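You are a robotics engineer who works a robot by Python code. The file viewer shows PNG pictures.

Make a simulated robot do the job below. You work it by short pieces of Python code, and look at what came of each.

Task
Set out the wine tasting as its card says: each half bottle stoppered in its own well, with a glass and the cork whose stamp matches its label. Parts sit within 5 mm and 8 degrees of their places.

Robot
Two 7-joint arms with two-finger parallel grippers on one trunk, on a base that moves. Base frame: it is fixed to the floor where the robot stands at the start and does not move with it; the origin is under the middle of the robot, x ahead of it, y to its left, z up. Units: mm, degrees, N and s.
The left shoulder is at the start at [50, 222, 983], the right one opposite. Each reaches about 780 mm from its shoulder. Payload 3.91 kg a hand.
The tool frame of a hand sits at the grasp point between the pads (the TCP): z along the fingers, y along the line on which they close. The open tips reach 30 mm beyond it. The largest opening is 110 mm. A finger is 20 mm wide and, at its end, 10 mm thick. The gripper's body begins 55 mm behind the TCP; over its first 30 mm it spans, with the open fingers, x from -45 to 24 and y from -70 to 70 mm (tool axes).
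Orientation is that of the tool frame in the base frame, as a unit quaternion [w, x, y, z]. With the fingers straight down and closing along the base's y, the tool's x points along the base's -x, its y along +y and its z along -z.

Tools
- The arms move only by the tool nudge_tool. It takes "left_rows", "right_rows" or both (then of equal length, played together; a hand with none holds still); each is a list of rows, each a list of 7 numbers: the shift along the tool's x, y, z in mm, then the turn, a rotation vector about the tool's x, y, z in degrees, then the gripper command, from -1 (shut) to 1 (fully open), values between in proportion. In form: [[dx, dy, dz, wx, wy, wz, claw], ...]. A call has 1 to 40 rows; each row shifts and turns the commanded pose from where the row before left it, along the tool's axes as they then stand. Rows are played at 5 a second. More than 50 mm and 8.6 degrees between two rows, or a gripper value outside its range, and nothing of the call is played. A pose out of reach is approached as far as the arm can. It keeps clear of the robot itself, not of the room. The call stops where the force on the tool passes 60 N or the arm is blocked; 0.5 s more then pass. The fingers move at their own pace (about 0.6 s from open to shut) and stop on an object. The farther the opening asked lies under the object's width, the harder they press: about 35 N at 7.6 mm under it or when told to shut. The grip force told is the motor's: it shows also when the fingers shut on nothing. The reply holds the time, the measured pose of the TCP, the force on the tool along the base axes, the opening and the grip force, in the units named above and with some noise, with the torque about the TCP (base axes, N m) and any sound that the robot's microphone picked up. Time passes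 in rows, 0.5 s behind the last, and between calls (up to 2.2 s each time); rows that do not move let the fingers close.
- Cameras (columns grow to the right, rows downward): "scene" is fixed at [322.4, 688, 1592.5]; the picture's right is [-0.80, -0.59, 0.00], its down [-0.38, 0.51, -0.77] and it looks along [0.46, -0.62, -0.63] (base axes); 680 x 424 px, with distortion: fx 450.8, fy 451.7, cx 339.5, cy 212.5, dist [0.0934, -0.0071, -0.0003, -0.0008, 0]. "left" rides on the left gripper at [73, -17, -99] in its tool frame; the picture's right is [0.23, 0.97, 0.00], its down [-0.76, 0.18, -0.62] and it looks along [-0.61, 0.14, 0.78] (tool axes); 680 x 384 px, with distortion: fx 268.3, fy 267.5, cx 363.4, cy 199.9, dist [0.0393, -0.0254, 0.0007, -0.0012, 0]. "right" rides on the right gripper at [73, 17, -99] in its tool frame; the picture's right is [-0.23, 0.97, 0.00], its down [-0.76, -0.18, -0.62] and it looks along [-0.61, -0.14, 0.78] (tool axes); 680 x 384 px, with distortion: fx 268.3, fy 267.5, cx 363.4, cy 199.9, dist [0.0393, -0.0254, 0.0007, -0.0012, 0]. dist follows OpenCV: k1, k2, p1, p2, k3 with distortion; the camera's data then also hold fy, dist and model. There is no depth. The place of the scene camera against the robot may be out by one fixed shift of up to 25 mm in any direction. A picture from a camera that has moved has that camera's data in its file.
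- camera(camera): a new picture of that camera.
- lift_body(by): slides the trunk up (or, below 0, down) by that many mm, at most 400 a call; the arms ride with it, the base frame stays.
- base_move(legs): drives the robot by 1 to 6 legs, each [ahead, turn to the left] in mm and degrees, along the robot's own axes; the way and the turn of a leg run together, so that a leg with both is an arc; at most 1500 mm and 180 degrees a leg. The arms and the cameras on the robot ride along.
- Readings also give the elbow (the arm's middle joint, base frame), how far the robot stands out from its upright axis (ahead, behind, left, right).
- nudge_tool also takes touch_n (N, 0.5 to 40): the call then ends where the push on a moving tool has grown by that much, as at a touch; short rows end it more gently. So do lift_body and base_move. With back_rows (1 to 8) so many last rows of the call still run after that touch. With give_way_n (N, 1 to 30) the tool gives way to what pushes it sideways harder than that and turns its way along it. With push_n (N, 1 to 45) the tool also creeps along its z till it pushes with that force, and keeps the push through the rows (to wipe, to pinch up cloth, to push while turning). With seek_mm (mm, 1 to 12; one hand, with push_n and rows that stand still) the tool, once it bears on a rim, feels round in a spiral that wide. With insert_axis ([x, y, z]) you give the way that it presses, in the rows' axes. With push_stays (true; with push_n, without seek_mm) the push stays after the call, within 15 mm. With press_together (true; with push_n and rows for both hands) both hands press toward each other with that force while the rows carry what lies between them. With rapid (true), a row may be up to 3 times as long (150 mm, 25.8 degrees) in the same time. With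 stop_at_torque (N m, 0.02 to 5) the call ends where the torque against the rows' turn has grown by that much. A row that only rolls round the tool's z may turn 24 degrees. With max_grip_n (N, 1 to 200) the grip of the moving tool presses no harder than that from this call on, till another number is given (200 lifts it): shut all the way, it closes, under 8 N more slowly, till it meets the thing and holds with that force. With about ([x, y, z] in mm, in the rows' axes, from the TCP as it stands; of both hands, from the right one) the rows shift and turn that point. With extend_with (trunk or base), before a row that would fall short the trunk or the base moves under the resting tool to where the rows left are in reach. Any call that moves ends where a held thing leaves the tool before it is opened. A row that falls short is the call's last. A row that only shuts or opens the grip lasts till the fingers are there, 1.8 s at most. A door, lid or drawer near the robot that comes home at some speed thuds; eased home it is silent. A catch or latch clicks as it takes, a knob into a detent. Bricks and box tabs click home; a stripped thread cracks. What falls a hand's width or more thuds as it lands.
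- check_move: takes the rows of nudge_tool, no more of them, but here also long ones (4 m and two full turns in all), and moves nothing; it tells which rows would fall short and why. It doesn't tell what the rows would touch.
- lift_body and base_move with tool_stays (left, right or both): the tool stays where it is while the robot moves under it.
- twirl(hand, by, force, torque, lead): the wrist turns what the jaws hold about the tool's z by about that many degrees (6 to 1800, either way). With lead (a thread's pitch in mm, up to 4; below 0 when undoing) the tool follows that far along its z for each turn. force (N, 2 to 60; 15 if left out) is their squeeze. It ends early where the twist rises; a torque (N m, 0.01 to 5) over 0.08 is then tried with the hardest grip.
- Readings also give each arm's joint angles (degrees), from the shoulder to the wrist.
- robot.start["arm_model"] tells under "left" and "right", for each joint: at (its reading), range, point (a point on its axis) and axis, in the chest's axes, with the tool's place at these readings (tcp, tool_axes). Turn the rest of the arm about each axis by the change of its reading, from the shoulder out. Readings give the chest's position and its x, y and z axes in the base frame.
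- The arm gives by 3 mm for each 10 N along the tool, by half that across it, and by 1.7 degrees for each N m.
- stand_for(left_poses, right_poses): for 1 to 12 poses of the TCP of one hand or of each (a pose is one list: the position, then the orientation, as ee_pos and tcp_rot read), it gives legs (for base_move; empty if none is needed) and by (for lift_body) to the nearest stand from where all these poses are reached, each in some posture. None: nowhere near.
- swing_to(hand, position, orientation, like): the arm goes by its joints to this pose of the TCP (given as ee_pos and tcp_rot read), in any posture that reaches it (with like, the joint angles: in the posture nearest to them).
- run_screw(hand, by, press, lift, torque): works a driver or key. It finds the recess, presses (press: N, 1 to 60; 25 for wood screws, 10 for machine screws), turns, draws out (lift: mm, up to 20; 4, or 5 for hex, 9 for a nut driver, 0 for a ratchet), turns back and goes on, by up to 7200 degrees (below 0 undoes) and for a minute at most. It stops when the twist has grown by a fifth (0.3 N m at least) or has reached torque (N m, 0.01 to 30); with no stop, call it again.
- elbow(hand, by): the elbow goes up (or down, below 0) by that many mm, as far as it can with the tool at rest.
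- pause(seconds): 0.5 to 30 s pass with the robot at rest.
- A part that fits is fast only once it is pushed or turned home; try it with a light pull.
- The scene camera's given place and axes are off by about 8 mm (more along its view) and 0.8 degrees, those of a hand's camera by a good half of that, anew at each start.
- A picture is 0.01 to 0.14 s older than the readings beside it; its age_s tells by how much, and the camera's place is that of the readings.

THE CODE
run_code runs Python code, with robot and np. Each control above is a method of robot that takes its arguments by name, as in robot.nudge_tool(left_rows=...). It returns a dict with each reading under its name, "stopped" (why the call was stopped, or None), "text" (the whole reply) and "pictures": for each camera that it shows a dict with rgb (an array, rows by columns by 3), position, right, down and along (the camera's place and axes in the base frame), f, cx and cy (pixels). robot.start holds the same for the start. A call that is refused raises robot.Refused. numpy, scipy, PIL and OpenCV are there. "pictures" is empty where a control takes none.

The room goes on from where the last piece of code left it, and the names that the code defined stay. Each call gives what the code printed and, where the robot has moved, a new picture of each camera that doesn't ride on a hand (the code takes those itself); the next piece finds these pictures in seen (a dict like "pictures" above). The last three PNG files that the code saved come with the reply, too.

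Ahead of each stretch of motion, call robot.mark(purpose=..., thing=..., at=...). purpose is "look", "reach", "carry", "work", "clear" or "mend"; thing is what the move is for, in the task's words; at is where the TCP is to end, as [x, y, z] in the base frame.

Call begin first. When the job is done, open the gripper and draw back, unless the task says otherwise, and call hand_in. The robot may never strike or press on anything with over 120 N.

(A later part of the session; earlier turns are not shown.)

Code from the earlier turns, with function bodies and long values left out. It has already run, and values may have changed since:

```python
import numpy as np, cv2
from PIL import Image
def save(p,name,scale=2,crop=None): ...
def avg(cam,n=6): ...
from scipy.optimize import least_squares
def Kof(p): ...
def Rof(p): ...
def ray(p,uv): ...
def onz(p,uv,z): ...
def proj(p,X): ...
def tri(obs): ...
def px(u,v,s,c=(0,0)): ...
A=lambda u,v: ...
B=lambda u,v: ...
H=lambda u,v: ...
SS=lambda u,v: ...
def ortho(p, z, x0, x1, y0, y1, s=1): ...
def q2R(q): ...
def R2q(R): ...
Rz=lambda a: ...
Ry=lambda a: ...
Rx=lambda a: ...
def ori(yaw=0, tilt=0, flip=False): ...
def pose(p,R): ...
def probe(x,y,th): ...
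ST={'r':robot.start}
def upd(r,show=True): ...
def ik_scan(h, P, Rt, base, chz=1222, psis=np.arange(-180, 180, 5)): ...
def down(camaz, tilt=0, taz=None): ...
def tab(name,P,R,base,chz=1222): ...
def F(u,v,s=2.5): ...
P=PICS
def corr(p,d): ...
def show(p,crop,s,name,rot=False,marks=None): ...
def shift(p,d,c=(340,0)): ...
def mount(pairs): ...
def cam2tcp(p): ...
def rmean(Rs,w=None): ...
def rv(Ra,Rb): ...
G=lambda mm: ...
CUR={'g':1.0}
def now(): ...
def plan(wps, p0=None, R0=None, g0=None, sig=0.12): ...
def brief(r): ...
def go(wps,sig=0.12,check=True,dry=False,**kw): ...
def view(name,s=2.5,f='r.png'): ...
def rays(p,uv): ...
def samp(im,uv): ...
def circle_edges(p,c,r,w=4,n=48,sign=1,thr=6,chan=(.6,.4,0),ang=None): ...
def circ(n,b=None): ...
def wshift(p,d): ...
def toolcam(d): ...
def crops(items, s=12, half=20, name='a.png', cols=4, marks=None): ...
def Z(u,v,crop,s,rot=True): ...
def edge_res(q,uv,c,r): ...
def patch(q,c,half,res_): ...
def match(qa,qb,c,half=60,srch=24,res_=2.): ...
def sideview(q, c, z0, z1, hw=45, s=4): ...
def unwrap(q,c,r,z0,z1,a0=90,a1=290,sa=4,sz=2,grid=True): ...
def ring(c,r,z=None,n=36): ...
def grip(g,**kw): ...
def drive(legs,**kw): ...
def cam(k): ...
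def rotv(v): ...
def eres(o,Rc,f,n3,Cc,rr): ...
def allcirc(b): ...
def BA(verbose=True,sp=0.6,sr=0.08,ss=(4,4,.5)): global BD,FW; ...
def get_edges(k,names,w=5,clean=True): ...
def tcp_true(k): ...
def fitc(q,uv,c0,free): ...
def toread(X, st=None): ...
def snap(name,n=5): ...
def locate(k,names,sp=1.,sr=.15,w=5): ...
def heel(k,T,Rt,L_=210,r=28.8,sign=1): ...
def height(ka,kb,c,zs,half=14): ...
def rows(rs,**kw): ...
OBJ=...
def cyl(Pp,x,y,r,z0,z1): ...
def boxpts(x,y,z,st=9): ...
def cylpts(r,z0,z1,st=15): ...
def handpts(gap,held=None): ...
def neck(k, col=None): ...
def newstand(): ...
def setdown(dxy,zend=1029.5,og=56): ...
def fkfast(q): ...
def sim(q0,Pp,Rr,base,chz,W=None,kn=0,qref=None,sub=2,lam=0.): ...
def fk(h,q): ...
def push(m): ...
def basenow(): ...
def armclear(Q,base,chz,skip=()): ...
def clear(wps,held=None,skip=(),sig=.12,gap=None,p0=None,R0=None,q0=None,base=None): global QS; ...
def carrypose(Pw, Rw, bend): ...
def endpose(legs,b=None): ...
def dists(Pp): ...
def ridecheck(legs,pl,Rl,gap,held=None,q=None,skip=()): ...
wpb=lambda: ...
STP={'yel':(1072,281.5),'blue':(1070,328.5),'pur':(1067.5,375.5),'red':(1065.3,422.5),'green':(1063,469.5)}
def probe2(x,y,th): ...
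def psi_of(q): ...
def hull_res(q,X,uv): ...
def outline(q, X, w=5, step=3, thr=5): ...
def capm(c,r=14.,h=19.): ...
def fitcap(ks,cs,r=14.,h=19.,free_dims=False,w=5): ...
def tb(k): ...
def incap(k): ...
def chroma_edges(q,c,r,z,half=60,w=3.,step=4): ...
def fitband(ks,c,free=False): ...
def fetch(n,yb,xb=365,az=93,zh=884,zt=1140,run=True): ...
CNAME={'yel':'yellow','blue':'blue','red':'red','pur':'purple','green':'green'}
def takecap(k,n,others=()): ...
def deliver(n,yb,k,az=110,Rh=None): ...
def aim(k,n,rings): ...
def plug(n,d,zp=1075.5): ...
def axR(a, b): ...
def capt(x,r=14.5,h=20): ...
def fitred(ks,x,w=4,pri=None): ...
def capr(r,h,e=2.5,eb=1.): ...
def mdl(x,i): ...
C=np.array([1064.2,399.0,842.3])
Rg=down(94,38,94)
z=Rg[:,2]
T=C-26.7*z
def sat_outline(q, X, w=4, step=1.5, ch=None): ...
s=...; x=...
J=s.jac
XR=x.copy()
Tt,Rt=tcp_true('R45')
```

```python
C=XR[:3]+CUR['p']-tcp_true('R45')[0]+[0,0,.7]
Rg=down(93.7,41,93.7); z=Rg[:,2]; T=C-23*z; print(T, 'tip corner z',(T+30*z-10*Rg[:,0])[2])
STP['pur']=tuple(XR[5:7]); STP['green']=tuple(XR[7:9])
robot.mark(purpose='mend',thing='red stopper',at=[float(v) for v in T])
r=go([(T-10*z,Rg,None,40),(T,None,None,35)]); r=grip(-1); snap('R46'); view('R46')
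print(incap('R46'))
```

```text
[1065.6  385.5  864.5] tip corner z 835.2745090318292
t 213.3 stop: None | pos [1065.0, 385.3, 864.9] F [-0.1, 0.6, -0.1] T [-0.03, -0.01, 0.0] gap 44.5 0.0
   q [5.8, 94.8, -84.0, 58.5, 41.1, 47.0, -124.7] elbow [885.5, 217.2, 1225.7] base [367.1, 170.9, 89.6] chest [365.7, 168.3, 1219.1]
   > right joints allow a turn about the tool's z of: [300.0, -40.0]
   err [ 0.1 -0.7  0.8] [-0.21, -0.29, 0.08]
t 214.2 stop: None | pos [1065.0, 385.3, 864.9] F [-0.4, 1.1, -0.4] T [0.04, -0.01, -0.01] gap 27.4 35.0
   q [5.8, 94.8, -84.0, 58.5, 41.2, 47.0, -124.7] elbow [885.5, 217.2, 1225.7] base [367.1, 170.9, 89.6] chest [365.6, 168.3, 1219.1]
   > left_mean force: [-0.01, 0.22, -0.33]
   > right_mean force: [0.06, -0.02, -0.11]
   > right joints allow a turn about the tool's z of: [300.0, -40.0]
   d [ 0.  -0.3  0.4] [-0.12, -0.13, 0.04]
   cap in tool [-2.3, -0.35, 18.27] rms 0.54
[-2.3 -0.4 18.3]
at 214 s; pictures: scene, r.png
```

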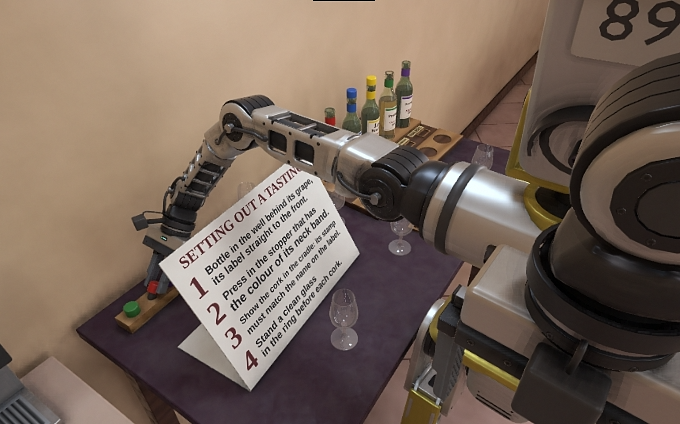

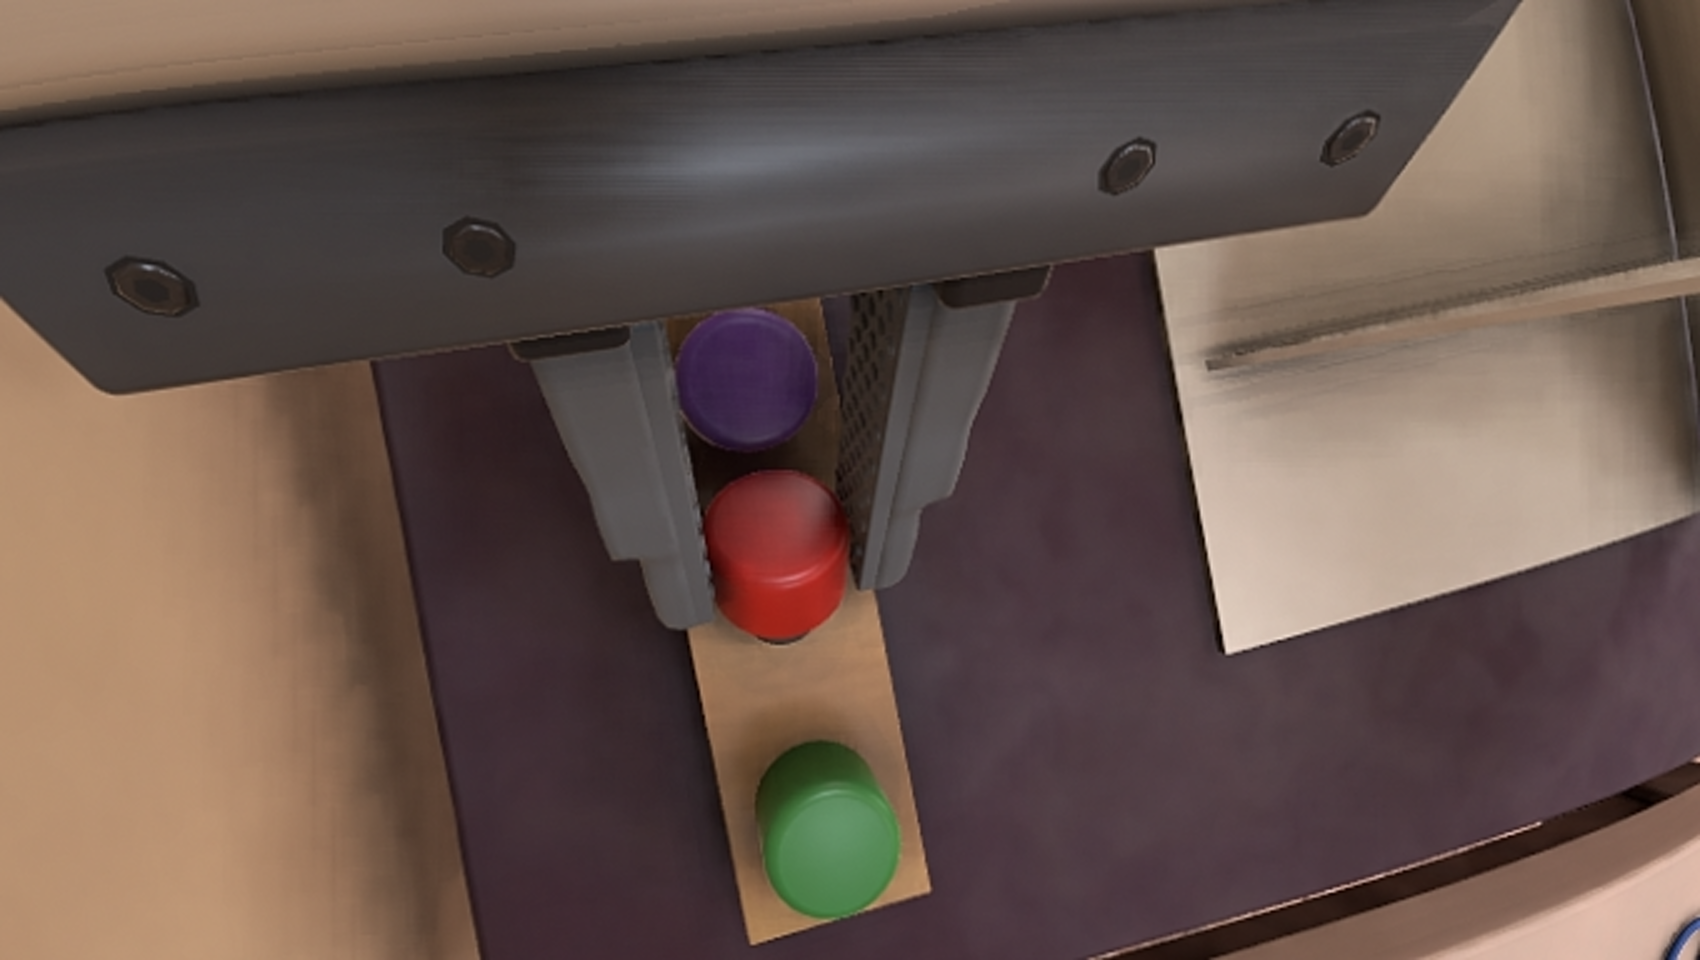

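```python
def deliver(n,yb,k,az=110,tilted=False):
    robot.mark(purpose='carry',thing=CNAME[n]+' stopper',at=[*OBJ[n][1:3],1081])
    p=CUR['p']
    if tilted: wp1=[((p[0],p[1]-5,p[2]+26),None,None,50),((p[0],p[1]-10,1060),down(93),None,150),((p[0]-8,p[1]-50,1140),None,None,180)]
    else: wp1=[((p[0],p[1],p[2]+32),None,None,60),((p[0],p[1],1040),None,None,180),((p[0]-8,p[1]-50,1140),None,None,180)]
    a=clear(wp1,'s',gap=28,sig=.14,skip=('top',)); q1=QS[-1]; pl=np.array(wp1[-1][0]); Rl=down(93) if tilted else CUR['R']
    b,chz=basenow(); legs=[[yb-b[1],0]]; be=endpose(legs); Rm=Rz(be[2]-b[2]); p1=Rm@(pl-[b[0],b[1],0])+[be[0],be[1],0]
    a2=ridecheck(legs,pl,Rl,28,'s',q1)
    wp2=[((*OBJ[n][1:3],1137),down(az),None,200)]
    a3=clear(wp2,'s',gap=28,sig=.14,p0=p1,R0=Rm@Rl,q0=q1,base=(be,chz))
    c=robot.check_move(right_rows=(plan(wp1,sig=.14)[0]+plan(wp2,sig=.14,p0=p1,R0=Rm@Rl)[0])[:40])['text']; print(c)
    assert min(a,a2,a3)>6 and c=='every row is in reach'
    r=go(wp1,sig=.14); assert not r['stopped']
    if abs(legs[0][0])>20: drive(legs); newstand()
    go(wp2,sig=.14); snap(k); view(k)
print(OBJ, CNAME)
deliver('red',20,'R47',tilted=True)
```

```text
{'yel': ['B', 1023.0, -380.0, 818], 'g1': ['g', np.float64(668.133948267412), np.float64(239.0798782095555), 798], 'g2': ['g', np.float64(714.2584847524333), np.float64(-64.4810174443092), 798], 'g3': ['g', np.float64(667.9230391149543), np.float64(-428.56476314277126), 798], 'g4': ['g', np.float64(907.517277243226), np.float64(-45.57678239409691), 798], 'g5': ['g', 1082.3, 93.5, 798], 'pur': ['b', np.float64(1021.4527755281281), np.float64(-579.6993521367111), 818], 'blue': ['B', np.float64(1021.735553171647), np.float64(-279.1714041855811), 818], 'red': ['b', np.float64(1023.2845896372748), np.float64(-179.691867555223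), 818], 'green': ['b', np.float64(1021.9107290554148), np.float64(-479.6974809913391), 818]} {'yel': 'yellow', 'blue': 'blue', 'red': 'red', 'pur': 'purple', 'green': 'green'}
14 rows; clearance {'wall': (35, 5)}
   arm {'card': (37, 0), 'wall': (54, 0)} q end [-17. 141. -73.  72.   6.  66. -83.] elbow [ 791.  284. 1427.] margin [ 39.   6.  63.  56. 122.  49.  47.]
   ride {}
12 rows; clearance {'red': (31, 9)}
   arm {} q end [  28.  143. -127.   66.   -4.   69. -138.] elbow [ 780.  -52. 1413.] margin [ 49.   2.  20.  63. 158.  46.  34.]
every row is in reach
t 217.5 stop: None | pos [1058.3, 335.0, 1138.6] F [0.0, 1.1, 1.2] T [0.01, 0.02, -0.02] gap 27.4 34.7
   q [-19.7, 141.6, -74.4, 72.0, 10.7, 66.9, -85.6] elbow [789.6, 294.4, 1423.4] base [367.1, 170.9, 89.6] chest [365.4, 168.3, 1217.7]
   > right joints allow a turn about the tool's z of: [280.0, -120.0]
   err [ 0.9  0.4 -1.3] [0.02, 0.11, -0.17]
t 219.1 stop: None | pos [1057.4, 184.7, 1139.4] F [0.0, -0.5, 0.1] T [0.03, 0.01, -0.01] gap 27.4 35.1
   q [-19.7, 141.6, -74.5, 72.0, 10.7, 66.8, -85.6] elbow [787.6, 146.2, 1424.7] base [364.8, 19.2, 89.5] chest [364.2, 18.7, 1217.9]
   now [1057.8  185.  1139. ] camaz 93.2 z [-0.0009, 0.0023, -1.0]
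t 222.5 stop: None | pos [1023.5, -179.2, 1137.3] F [-0.9, 0.1, -0.8] T [0.0, -0.02, 0.0] gap 27.4 35.0
   q [29.0, 143.6, -125.2, 66.5, -6.0, 68.5, -135.7] elbow [775.3, -57.3, 1412.4] base [363.4, 19.9, 89.2] chest [364.2, 18.6, 1218.0]
   > right joints allow a turn about the tool's z of: [330.0, -40.0]
   err [0.2 0.7 0.5] [-0.09, -0.19, 0.29]
at 223 s; pictures: scene, r.png
```

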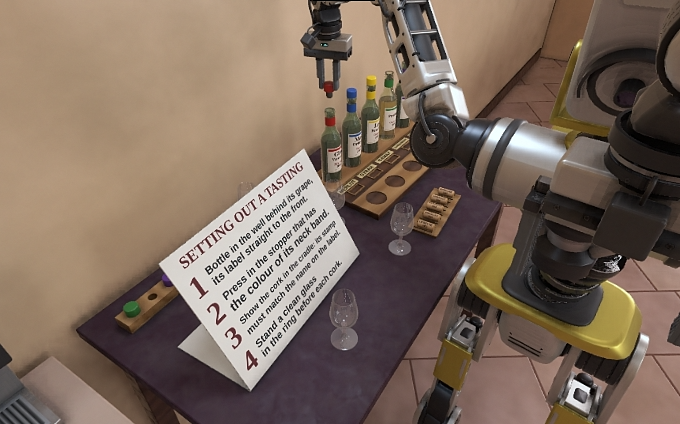

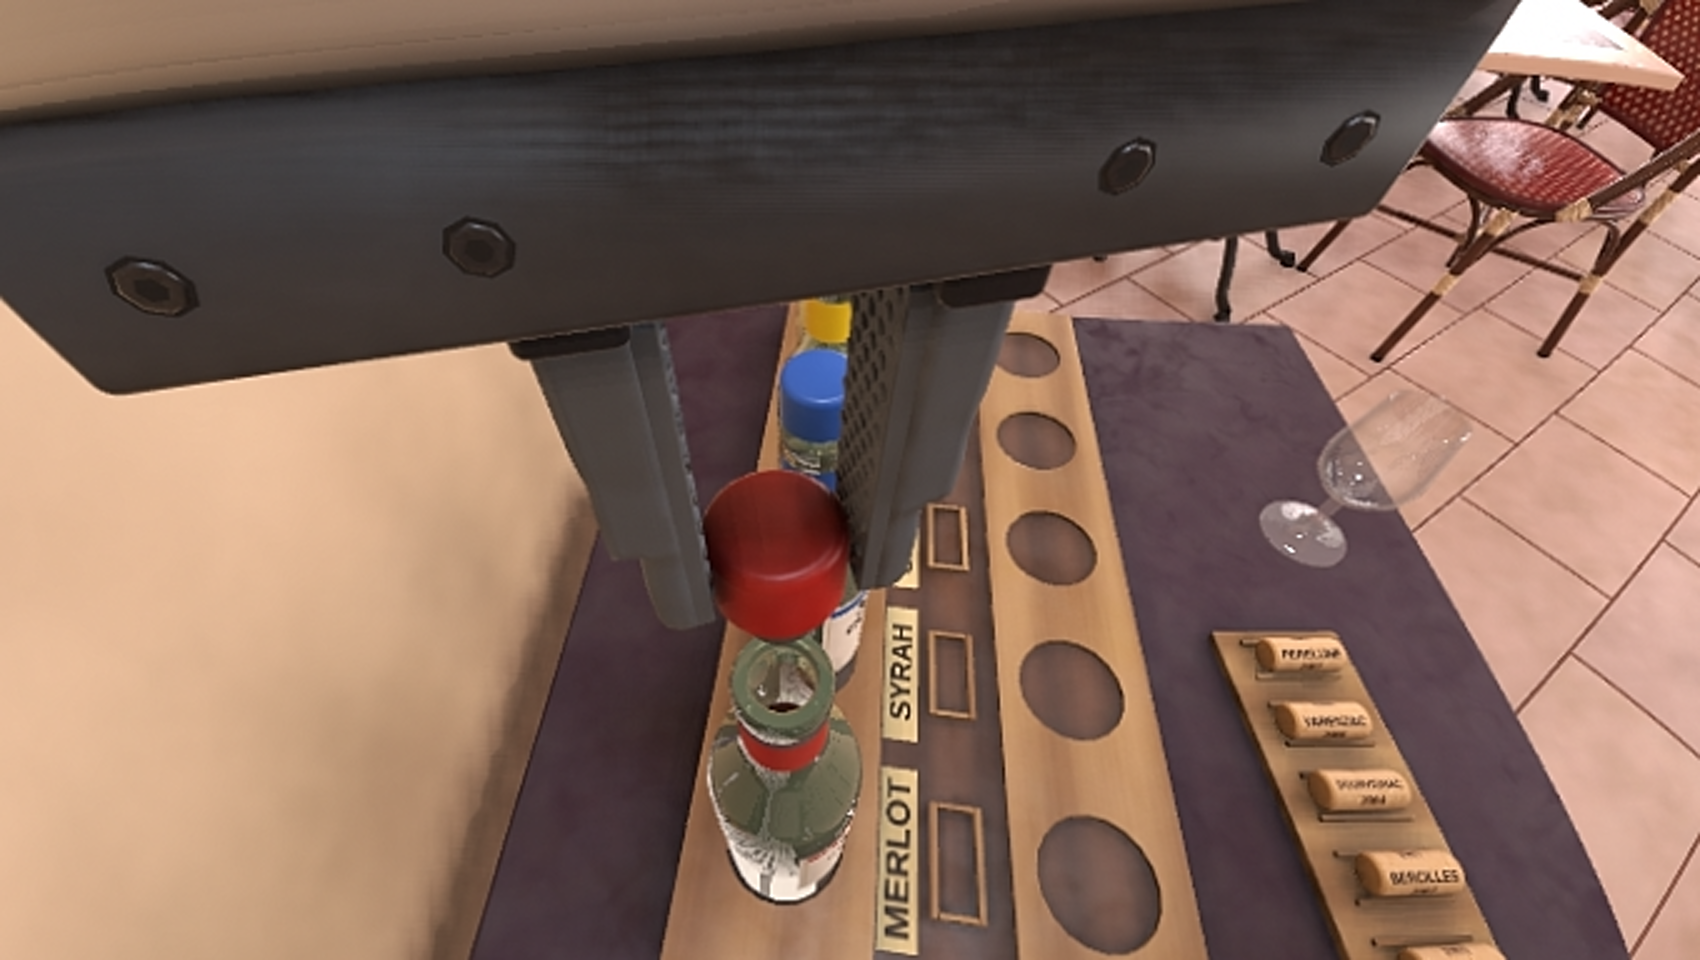

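```python
d=aim('R47','red','r1 r2 r3 r4')
def incap2(k,zc=22.5):
    P['_t']=tb(k); q=P['_t']; X=capr(14.16,22.2,4.9,1.8); x=np.array([0,0,-zc,0.])
    m=lambda x:X@axR(0,x[3]).T+x[:3]
    for it in range(3):
        e=outline(q,m(x),w=4 if it==0 else 2.2,step=1.5)
        f=lambda z:np.r_[hull_res(q,m(z),e)/.3,(z[2]+zc)/1.,z[3]/3]
        s=least_squares(f,x,loss='cauchy'); x=s.x
    print(k,x.round(2).tolist(),'rms %.2f'%(.3*np.sqrt(np.median(s.fun**2)))); return x
for k in ['R37','R38','R39','R40','R41','R42','R46','R47']:
    try: incap2(k)
    except Exception as e: print(k,e)
a=np.hstack([cv2.resize(P[k]['rgb'][110:215,325:410][::-1,::-1],None,fx=6,fy=6,interpolation=cv2.INTER_CUBIC) for k in ['R41','R46','R47']]); Image.fromarray(a).save('b.png')
P['S4']=avg('scene',5); show(P['S4'],(305,60,355,135),12,'c.png')
```

```text
R47 r1 41 off [-0.89, -0.09]; R47 r2 48 off [-0.89, -0.14]; R47 r3 48 off [-0.84, -0.3]; R47 r4 48 off [-0.74, -0.03]; 
   dp [0.05, 0.14, -0.31, -0.03, -0.09, -0.0] rms 0.13
   band [1022.88, -179.56, 1004.12, 1028.17, 14.0] rms 0.05 [31, 31]
   cap in tool [-3.05, -0.51, 20.37] rms 0.33
   mouth [1022.9 -179.6] plug [1023.5 -180.5] d [-0.6  0.9]
R37 [2.84, -0.14, -21.39, -1.33] rms 0.31
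R38 [3.06, 0.14, -21.57, -0.66] rms 0.59
R39 [3.14, 0.1, -21.99, 0.13] rms 0.31
R40 [-1.57, -0.26, -29.18, -12.34] rms 0.62
R41 [1.93, -0.21, -23.74, 4.72] rms 0.19
R42 [1.82, -0.14, -23.93, 3.73] rms 0.14
R46 [-0.05, -0.37, -23.92, -3.19] rms 0.28
R47 [-0.8, -0.07, -26.06, -2.36] rms 0.29
at 223 s; pictures: a.png, b.png, c.png
```

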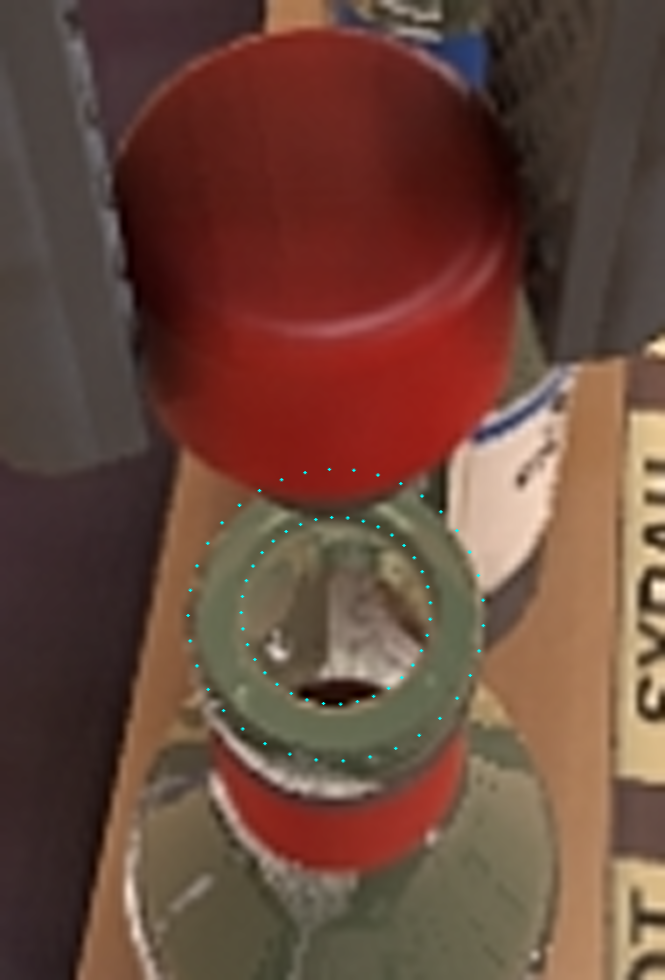

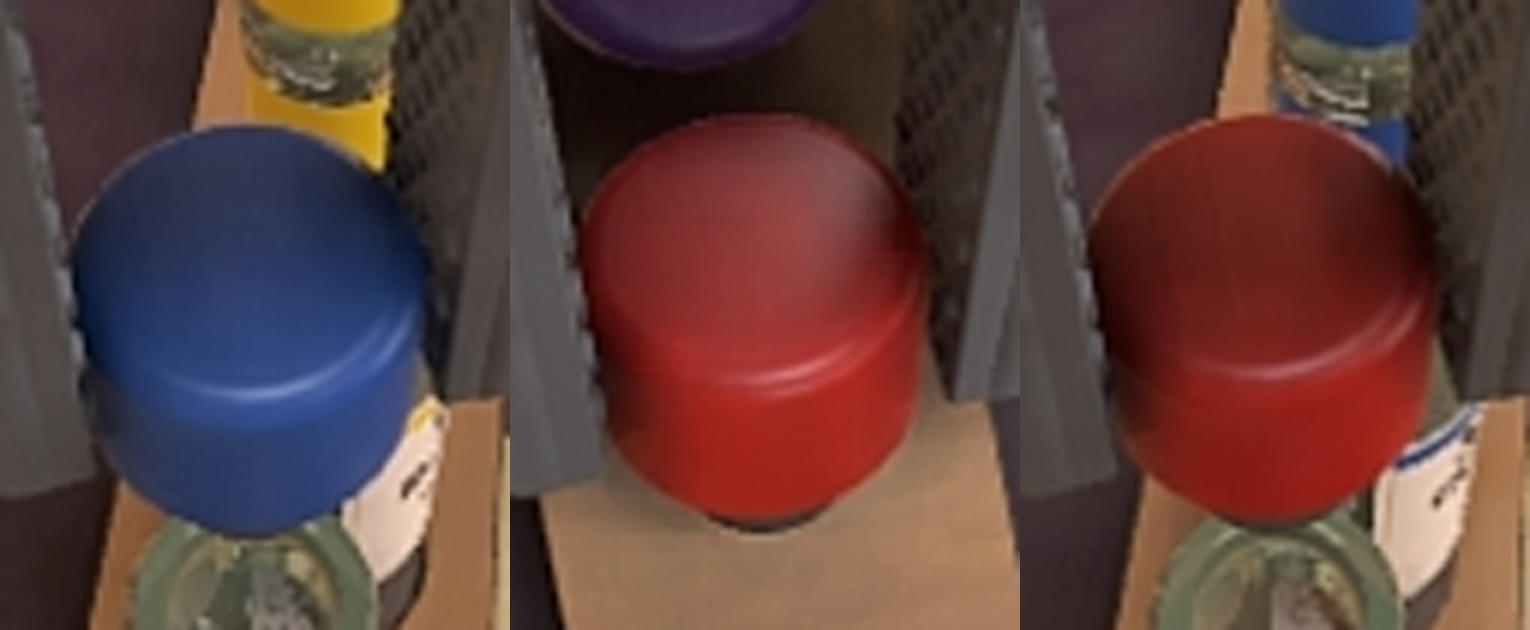

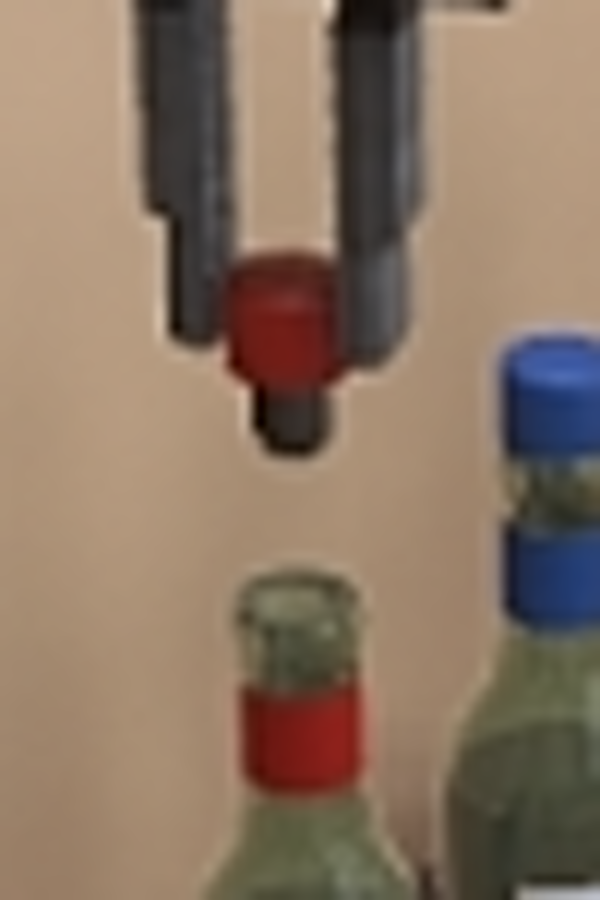

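```python
ok=plug('red',np.array([-0.5,0.6])); print(ok); snap('R48'); view('R48')
```

```text
t 223.9 stop: None | pos [1021.8, -178.5, 1107.7] F [-0.3, 0.1, 0.6] T [-0.03, -0.04, -0.01] gap 27.4 34.7
   q [30.9, 142.3, -126.2, 69.0, -6.7, 64.0, -135.2] elbow [779.9, -60.3, 1406.1] base [363.4, 19.9, 89.2] chest [364.3, 18.6, 1218.0]
   > right joints allow a turn about the tool's z of: [330.0, -40.0]
   err [-1.1  0.   0.1] [-0.06, -0.1, 0.11]
t 226.3 stop: None | pos [1020.7, -178.1, 1082.4] F [1.4, 0.7, 14.3] T [-0.05, -0.01, 0.02] gap 27.4 34.8
   q [32.8, 140.8, -127.3, 70.8, -7.4, 59.6, -134.6] elbow [783.6, -65.9, 1398.9] base [363.4, 19.9, 89.2] chest [363.6, 20.0, 1217.9]
   > right joints allow a turn about the tool's z of: [330.0, -50.0]
   > heard: snap
   err [-2.   0.9  7.1] [-0.4, -0.59, 0.15]
t 227.2 stop: None | pos [1022.6, -177.8, 1082.0] F [0.4, -0.7, -5.2] T [-0.07, -0.12, 0.0] gap 27.4 35.5
   q [31.8, 140.3, -127.9, 70.4, -5.6, 60.6, -135.8] elbow [789.3, -63.1, 1396.2] base [363.4, 19.9, 89.2] chest [364.4, 18.8, 1217.4]
   > left_mean force: [-0.18, 0.02, -0.36]
   > right_mean force: [0.53, -0.39, -3.16]
   > right joints allow a turn about the tool's z of: [330.0, -50.0]
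holds
True
at 227 s; pictures: scene, r.png
```

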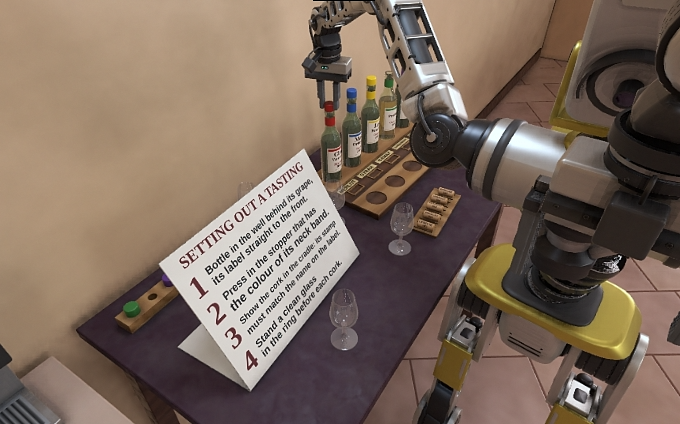

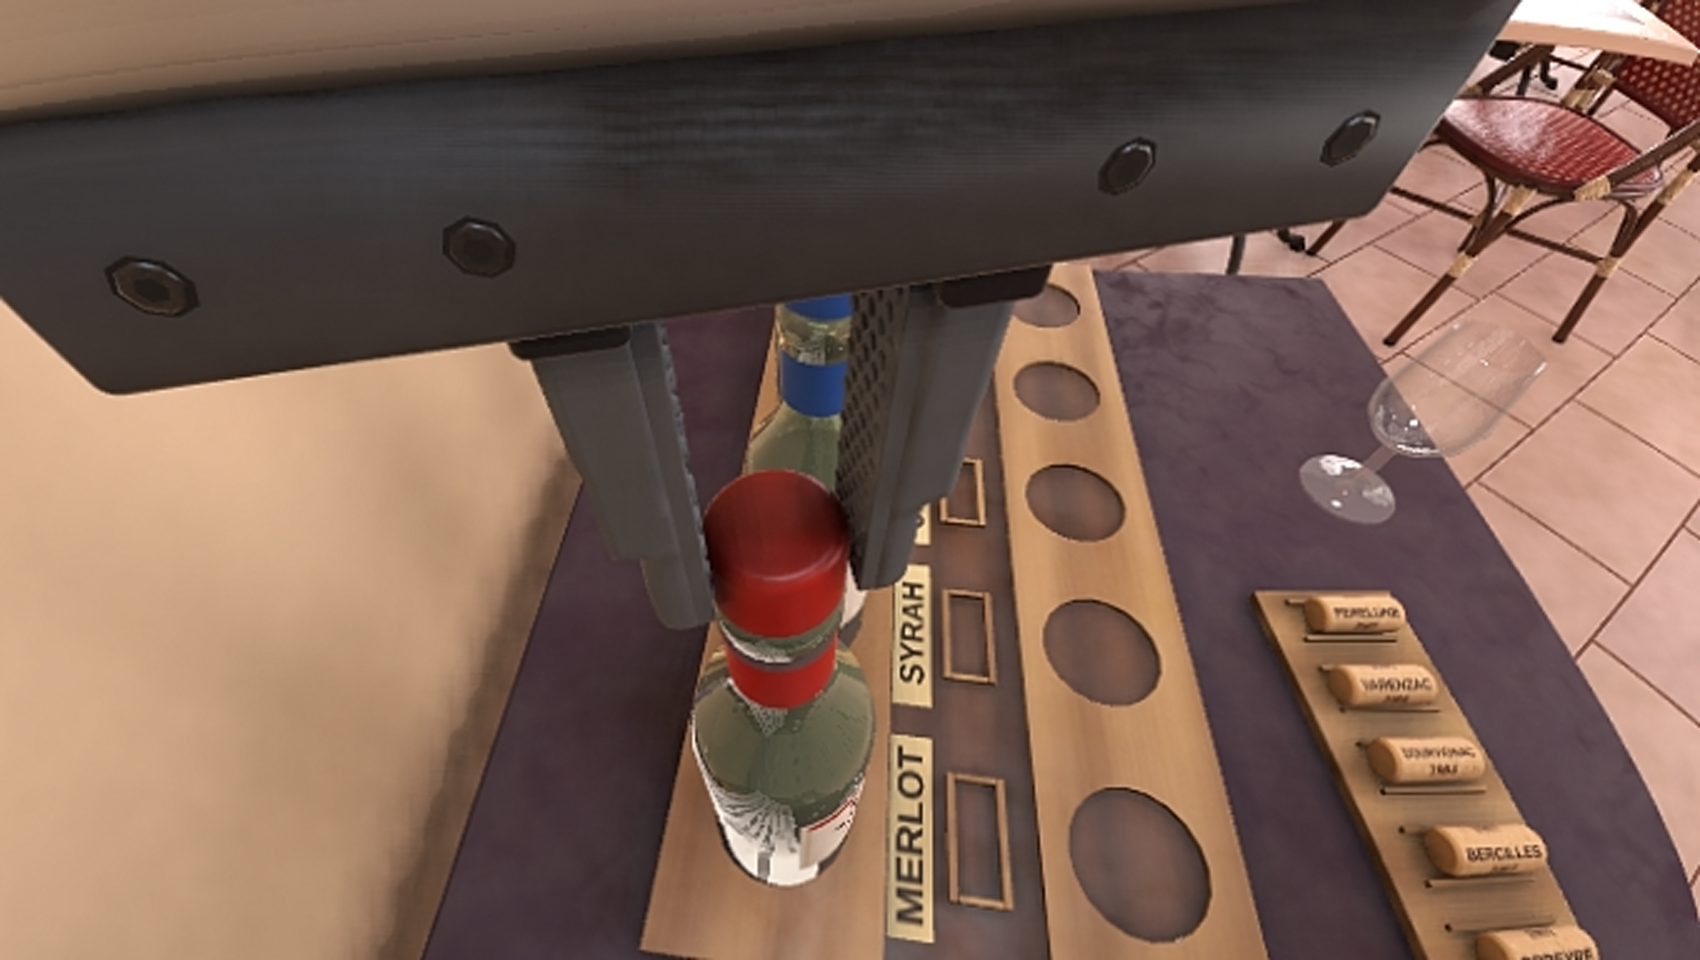

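```python
robot.mark(purpose='clear',thing='red stopper',at=[float(CUR['p'][0]),float(CUR['p'][1]),1125.])
grip(G(44)); SKIP='red'; wp2=fetch('green',170)
if wp2:
    a=clear(wp2+[((*STP['green'],861),None,None,60)],gap=44)
    if a>15:
        go(wp2); snap('R49'); view('R49')
```

```text
t 229.1 stop: None | pos [1021.9, -178.5, 1083.3] F [-0.1, 0.7, -0.7] T [0.0, 0.0, -0.01] gap 44.4 0.0
   q [31.9, 140.4, -127.9, 70.4, -5.6, 60.5, -135.8] elbow [789.3, -63.1, 1396.2] base [363.4, 19.9, 89.2] chest [364.0, 19.1, 1217.6]
   > left_mean force: [0.14, 0.06, -0.08]
   > right_mean force: [0.3, -0.17, -0.26]
   > right joints allow a turn about the tool's z of: [330.0, -50.0]
   d [-0.6 -0.5  0.6] [-0.08, -0.1, 0.03]
17 rows; clearance {}
   arm {} q end [-41. 140. -61.  52.  20.  77. -75.] elbow [ 791.  215. 1377.] margin [ 25.   3.  18.  50. 142.  38.  34.]
   ride {'wall': 37}
14 rows; clearance {'wall': (37, 13), 'top': (33, 13)}
   arm {'card': (47, 14), 'wall': (58, 14)} q end [-80. 118.  -9.  45.   1.  50. -66.] elbow [ 852.  356. 1222.] margin [-14.   7.  86.  43. 144.  38.  97.]
   psi 20.265436934928033 0.4307877796159999 end [365. 170.  90.]
every row is in reach
t 233.1 stop: None | pos [1057.4, 310.2, 1142.1] F [0.0, 0.2, -0.4] T [0.0, -0.02, -0.02] gap 44.4 0.0
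   q [-37.0, 139.8, -58.0, 53.4, 14.2, 75.8, -72.5] elbow [797.0, 203.7, 1387.0] base [363.4, 19.9, 89.2] chest [364.0, 19.1, 1217.3]
   > right joints allow a turn about the tool's z of: [260.0, -120.0]
   err [-2.6  0.3  2.3] [-0.17, 0.08, -0.28]
t 234.8 stop: None | pos [1058.3, 457.9, 1142.8] F [-0.1, 0.4, 0.7] T [0.01, -0.03, 0.04] gap 44.4 0.0
   q [-36.9, 139.9, -58.1, 53.5, 14.2, 75.8, -72.6] elbow [794.0, 352.4, 1383.5] base [366.0, 169.6, 89.7] chest [365.9, 168.6, 1217.0]
   now [1058.9  458.6 1142.7] camaz 93.2 z [0.0034, 0.0012, -1.0]
   psi 14.067869976239573
14 rows; clearance {'wall': (37, 13), 'top': (33, 13)}
   arm {'card': (47, 14), 'wall': (57, 8)} q end [-80. 118.  -7.  45.  -2.  50. -65.] elbow [ 854.  353. 1221.] margin [-14.   7.  89.  43. 150.  39.  99.]
t 239.2 stop: None | pos [1059.2, 462.2, 883.8] F [0.6, 0.4, -0.6] T [0.03, -0.04, 0.0] gap 44.4 0.1
   q [12.5, 76.0, -19.1, 49.0, -96.5, 76.4, -40.1] elbow [875.1, 246.8, 1145.4] base [366.0, 170.1, 89.7] chest [365.6, 168.7, 1214.4]
   > right joints allow a turn about the tool's z of: [210.0, -130.0]
   err [-1.4  0.9 -1. ] [-0.17, 0.14, -0.26]
at 239 s; pictures: scene, r.png
```

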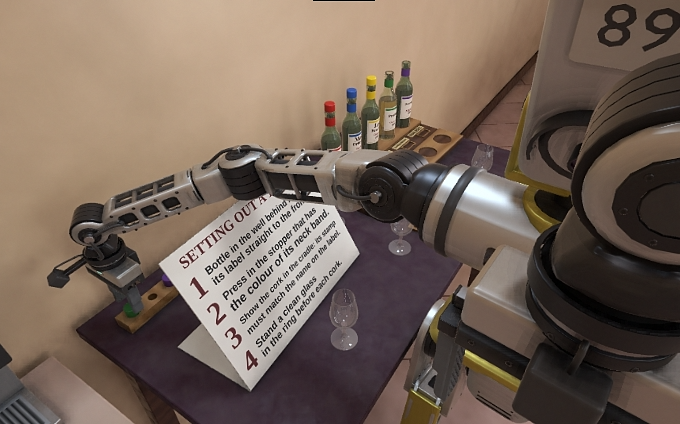

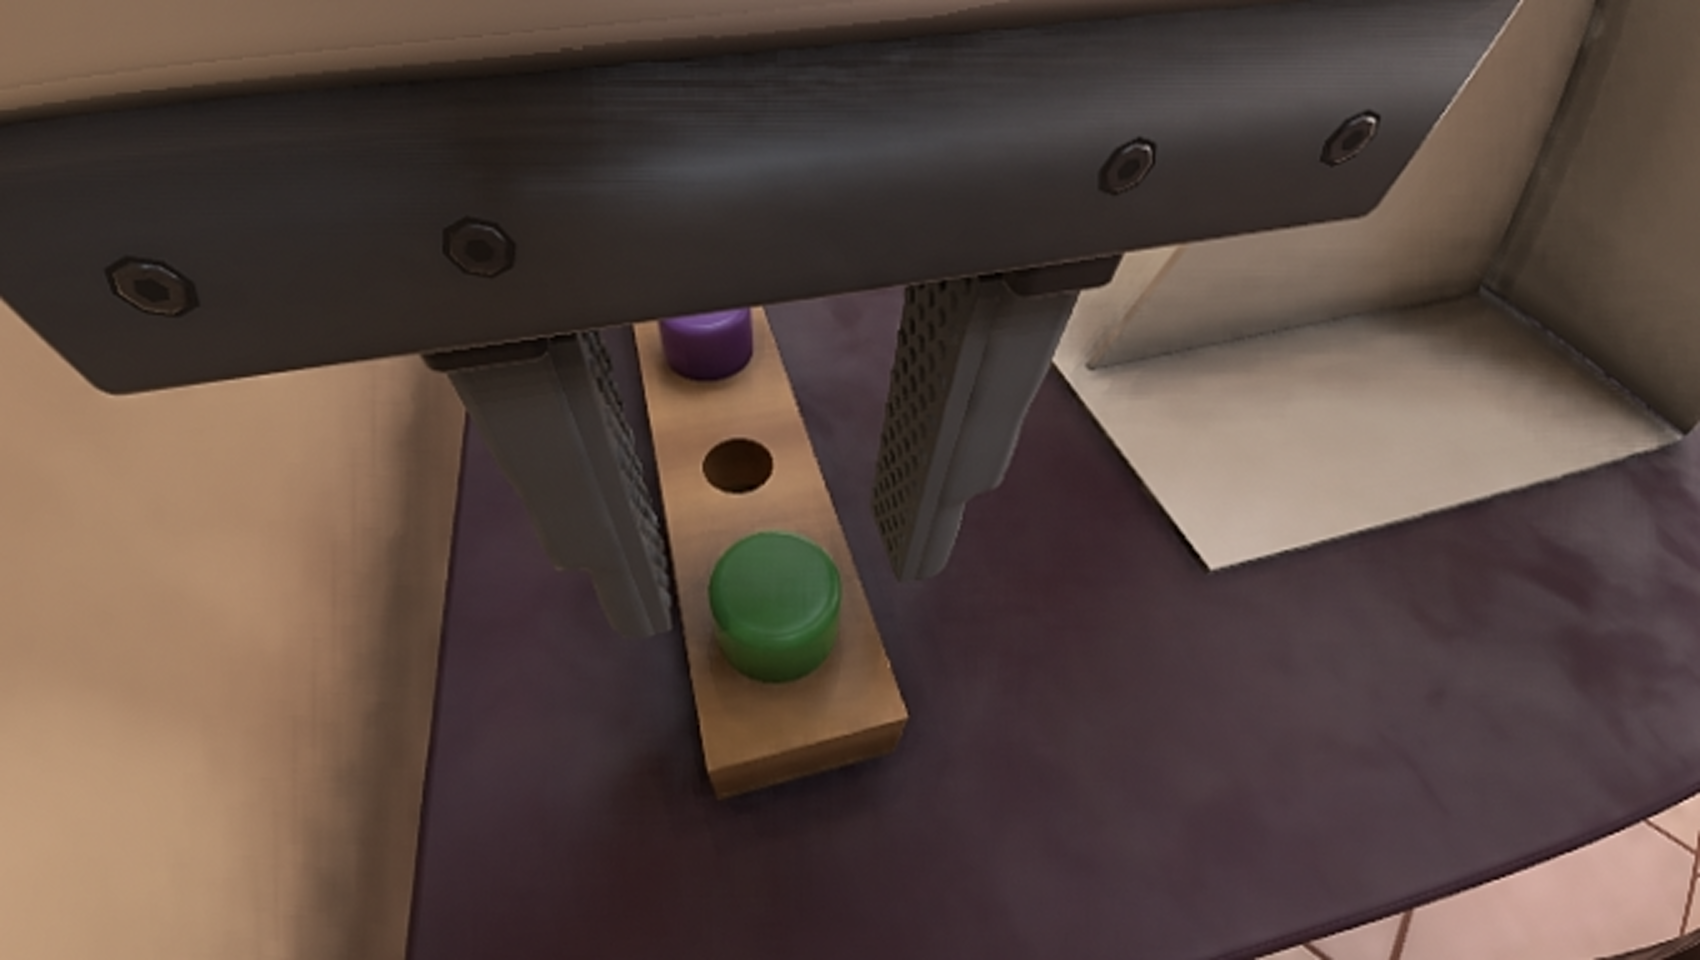

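```python
print('psi',psi_of(ST['r']['right_joint angles']))
a=clear([((*STP['green'],861),None,None,60)],gap=44); print(a)
b,chz=basenow(); armclear(np.array([ST['r']['right_joint angles']]),b,chz)
P['S5']=avg('scene',5)
A=P['S4']['rgb'][140:400,140:380].astype(float);B=P['S5']['rgb'][140:400,140:380].astype(float)
im=np.hstack([B,np.clip(128+2*(B-A),0,255)]).astype(np.uint8); Image.fromarray(cv2.resize(im,None,fx=3.3,fy=3.3,interpolation=cv2.INTER_CUBIC)).save('a.png')
```

```text
psi -90.06200273453985
5 rows; clearance {'wall': (37, 4), 'top': (33, 4)}
   arm {'card': (-2, 5), 'wall': (58, 3)} q end [ 15.  73. -20.  45. -99.  75. -42.] elbow [ 871.  258. 1127.] margin [ 78.  71. 127.  43.  65.  39. 130.]
-12
   arm {'card': (15, 0), 'wall': (59, 0)} q end [ 12.  76. -19.  49. -96.  76. -40.] elbow [ 876.  251. 1142.] margin [ 78.  71. 128.  47.  68.  39. 132.]
at 239 s; pictures: a.png
```

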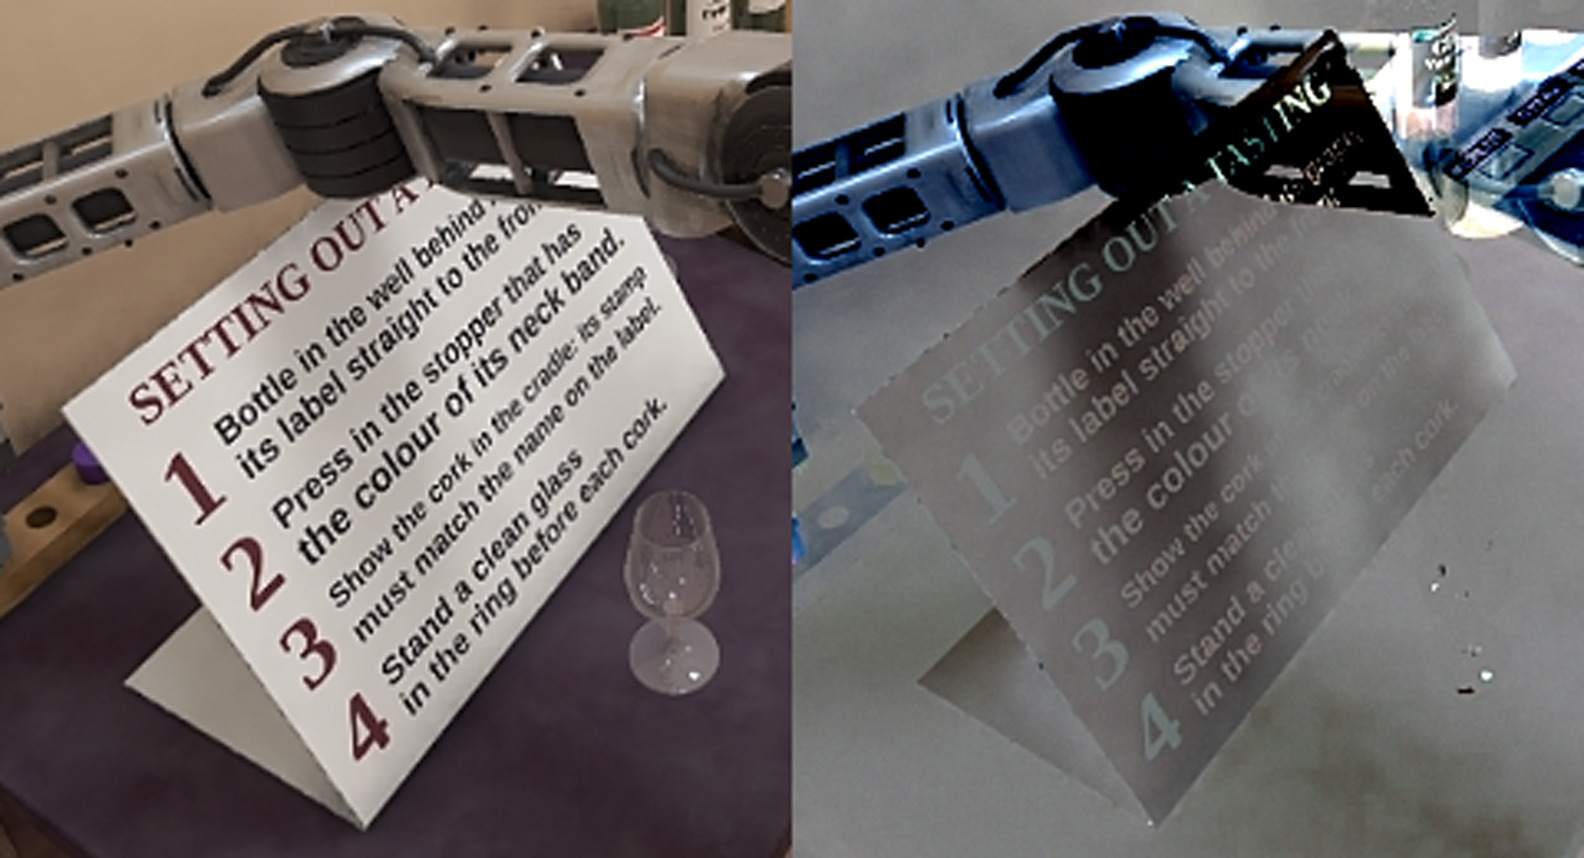

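```python
b,chz=basenow(); q0=np.array(ST['r']['right_joint angles'])
def selfmotion(q,dpsi,n=40):
    out=[q.copy()]; p0,R0,_,_=fk('right',q); ps0=psi_of(q)
    for i in range(1,n+1):
        tgt=ps0+dpsi*i/n
        f=lambda z:np.r_[fk('right',z)[0]-p0,rv(R0,fk('right',z)[1])*5,((psi_of(z)-tgt+180)%360-180)*5]
        q=least_squares(f,q).x; out.append(q.copy())
    return np.array(out)
Q=selfmotion(q0,80,8)
_,Pp,Rr=plan([((*STP['green'],861),None,None,60)])
for q in Q:
    print(round(psi_of(q)),q.round().tolist()); armclear(q[None],b,chz); Q2=sim(q,Pp,Rr,b,chz); armclear(Q2[-1:],b,chz)
```

```text
-90 [12.0, 76.0, -19.0, 49.0, -96.0, 76.0, -40.0]
   arm {'card': (15, 0), 'wall': (59, 0)} q end [ 12.  76. -19.  49. -96.  76. -40.] elbow [ 876.  251. 1142.] margin [ 78.  71. 128.  47.  68.  39. 132.]
   arm {'card': (-2, 0), 'wall': (58, 0)} q end [ 15.  73. -20.  45. -99.  75. -42.] elbow [ 871.  258. 1127.] margin [ 81.  74. 127.  43.  65.  40. 130.]
-80 [22.0, 80.0, -37.0, 49.0, -87.0, 72.0, -40.0]
   arm {'card': (27, 0), 'wall': (59, 0)} q end [ 22.  80. -37.  49. -87.  72. -40.] elbow [ 879.  254. 1159.] margin [ 88.  67. 110.  47.  77.  43. 132.]
   arm {'card': (10, 0), 'wall': (58, 0)} q end [ 22.  76. -38.  45. -89.  71. -42.] elbow [ 875.  261. 1144.] margin [ 88.  71. 109.  43.  75.  44. 130.]
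-70 [42.0, 82.0, -66.0, 49.0, -78.0, 68.0, -41.0]
   arm {'card': (38, 0), 'wall': (59, 0)} q end [ 42.  82. -66.  49. -78.  68. -41.] elbow [ 881.  260. 1176.] margin [108.  65.  81.  47.  86.  47. 131.]
   arm {'card': (23, 0), 'wall': (58, 0)} q end [ 40.  79. -67.  45. -77.  66. -42.] elbow [ 878.  269. 1163.] margin [106.  68.  80.  43.  87.  49. 130.]
-60 [73.0, 82.0, -106.0, 49.0, -69.0, 64.0, -42.0]
   arm {'card': (46, 0), 'wall': (59, 0)} q end [  73.   82. -106.   49.  -69.   64.  -42.] elbow [ 881.  269. 1192.] margin [ 97.  65.  41.  47.  95.  51. 130.]
   arm {'card': (33, 0), 'wall': (58, 0)} q end [  68.   80. -107.   45.  -64.   61.  -44.] elbow [ 878.  281. 1182.] margin [102.  67.  40.  43. 100.  54. 128.]
-50 [96.0, 80.0, -138.0, 49.0, -59.0, 60.0, -44.0]
   arm {'card': (53, 0), 'wall': (59, 0)} q end [  96.   80. -138.   49.  -59.   60.  -44.] elbow [ 880.  280. 1206.] margin [ 74.  67.   9.  47. 105.  55. 128.]
   arm {'card': (41, 0), 'wall': (58, 0)} q end [  88.   77. -138.   45.  -51.   57.  -47.] elbow [ 876.  295. 1197.] margin [ 82.  70.   9.  43. 113.  58. 125.]
-40 [107.0, 77.0, -158.0, 49.0, -48.0, 57.0, -47.0]
   arm {'card': (58, 0), 'wall': (59, 0)} q end [ 107.   77. -158.   49.  -48.   57.  -47.] elbow [ 877.  293. 1218.] margin [ 63.  70. -11.  47. 116.  58. 125.]
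   arm {'card': (44, 0), 'wall': (58, 0)} q end [  96.   74. -154.   45.  -40.   54.  -50.] elbow [ 872.  307. 1206.] margin [ 74.  73.  -7.  43. 124.  61. 122.]
-30 [111.0, 73.0, -171.0, 49.0, -37.0, 54.0, -51.0]
   arm {'wall': (59, 0)} q end [ 111.   73. -171.   49.  -37.   54.  -51.] elbow [ 872.  307. 1228.] margin [ 59.  74. -24.  47. 127.  61. 121.]
   arm {'card': (46, 0), 'wall': (58, 0)} q end [ 100.   71. -165.   45.  -31.   52.  -54.] elbow [ 869.  318. 1212.] margin [ 70.  76. -18.  43. 133.  63. 118.]
-20 [112.0, 69.0, -181.0, 49.0, -25.0, 52.0, -55.0]
   arm {'wall': (59, 0)} q end [ 112.   69. -181.   49.  -25.   52.  -55.] elbow [ 866.  322. 1236.] margin [ 58.  78. -34.  47. 139.  63. 117.]
   arm {'card': (46, 0), 'wall': (58, 0)} q end [ 101.   68. -174.   45.  -21.   51.  -57.] elbow [ 864.  330. 1217.] margin [ 69.  79. -27.  43. 143.  64. 115.]
-10 [111.0, 65.0, -189.0, 49.0, -13.0, 51.0, -60.0]
   arm {'wall': (59, 0)} q end [ 111.   65. -189.   49.  -13.   51.  -60.] elbow [ 860.  338. 1240.] margin [ 59.  82. -42.  47. 151.  64. 112.]
   arm {'card': (46, 0), 'wall': (58, 0)} q end [ 101.   65. -183.   45.  -10.   50.  -62.] elbow [ 859.  343. 1220.] margin [ 69.  82. -36.  43. 154.  65. 110.]
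at 239 s; pictures: none, as the robot has not moved
```

```python
robot.mark(purpose='reach',thing='green stopper',at=[*map(float,STP['green']),861.5])
r=robot.elbow(hand='right',by=35); ST['r']=r; brief(r); print('psi',psi_of(r['right_joint angles']), now()[0]-CUR['p'])
a=clear([((*STP['green'],861),None,None,60)],gap=44); print(a)
if a>8:
    print(takecap('R49','green'))
    b,chz=basenow(); armclear(np.array([ST['r']['right_joint angles']]),b,chz)
    snap('R50'); view('R50')
```

```text
t 240.5 stop: None | pos [1059.1, 462.5, 883.9] F [-0.4, 0.7, -0.5] T [0.0, 0.0, 0.04] gap 44.4 0.2
   q [33.1, 81.0, -54.5, 48.5, -81.5, 69.1, -40.4] elbow [879.7, 259.1, 1172.2] base [366.0, 170.1, 89.7] chest [366.7, 168.5, 1218.7]
psi -73.59934997213513 [-0.5 -0.   0.8]
5 rows; clearance {'wall': (37, 4), 'top': (33, 4)}
   arm {'card': (20, 5), 'wall': (57, 3)} q end [ 33.  78. -55.  44. -82.  67. -42.] elbow [ 877.  267. 1158.] margin [ 99.  66.  92.  42.  82.  46. 130.]
10
   fit [1060.09, 461.58, 844.5, 14.19, 20.0] rms 0.15
   shift [ 0.7 -0.5]
t 242.0 stop: None | pos [1059.9, 463.0, 861.9] F [0.4, 0.7, -0.4] T [-0.03, -0.04, -0.03] gap 44.4 0.1
   q [32.4, 77.8, -54.5, 44.5, -81.7, 67.5, -42.3] elbow [876.9, 268.3, 1158.1] base [366.0, 170.1, 89.7] chest [366.7, 168.6, 1218.6]
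   > right joints allow a turn about the tool's z of: [210.0, -130.0]
   err [-0.1  1.   0.4] [-0.08, 0.07, -0.13]
t 242.5 stop: None | pos [1059.8, 462.9, 861.9] F [0.1, -0.4, 0.1] T [0.03, -0.01, -0.05] gap 27.3 34.6
   q [32.3, 77.9, -54.5, 44.5, -81.7, 67.5, -42.3] elbow [876.9, 268.3, 1158.1] base [366.0, 170.1, 89.7] chest [366.7, 168.5, 1218.6]
   > left_mean force: [0.07, -0.09, 0.11]
   > right_mean force: [0.11, -0.03, 0.06]
   > right joints allow a turn about the tool's z of: [210.0, -130.0]
   d [-0.1  0.4  0.2] [-0.04, 0.04, -0.06]
True
   arm {'card': (20, 0), 'wall': (57, 0)} q end [ 32.  78. -54.  44. -82.  68. -42.] elbow [ 877.  267. 1159.] margin [ 98.  69.  92.  42.  82.  48. 130.]
at 243 s; pictures: scene, r.png
```

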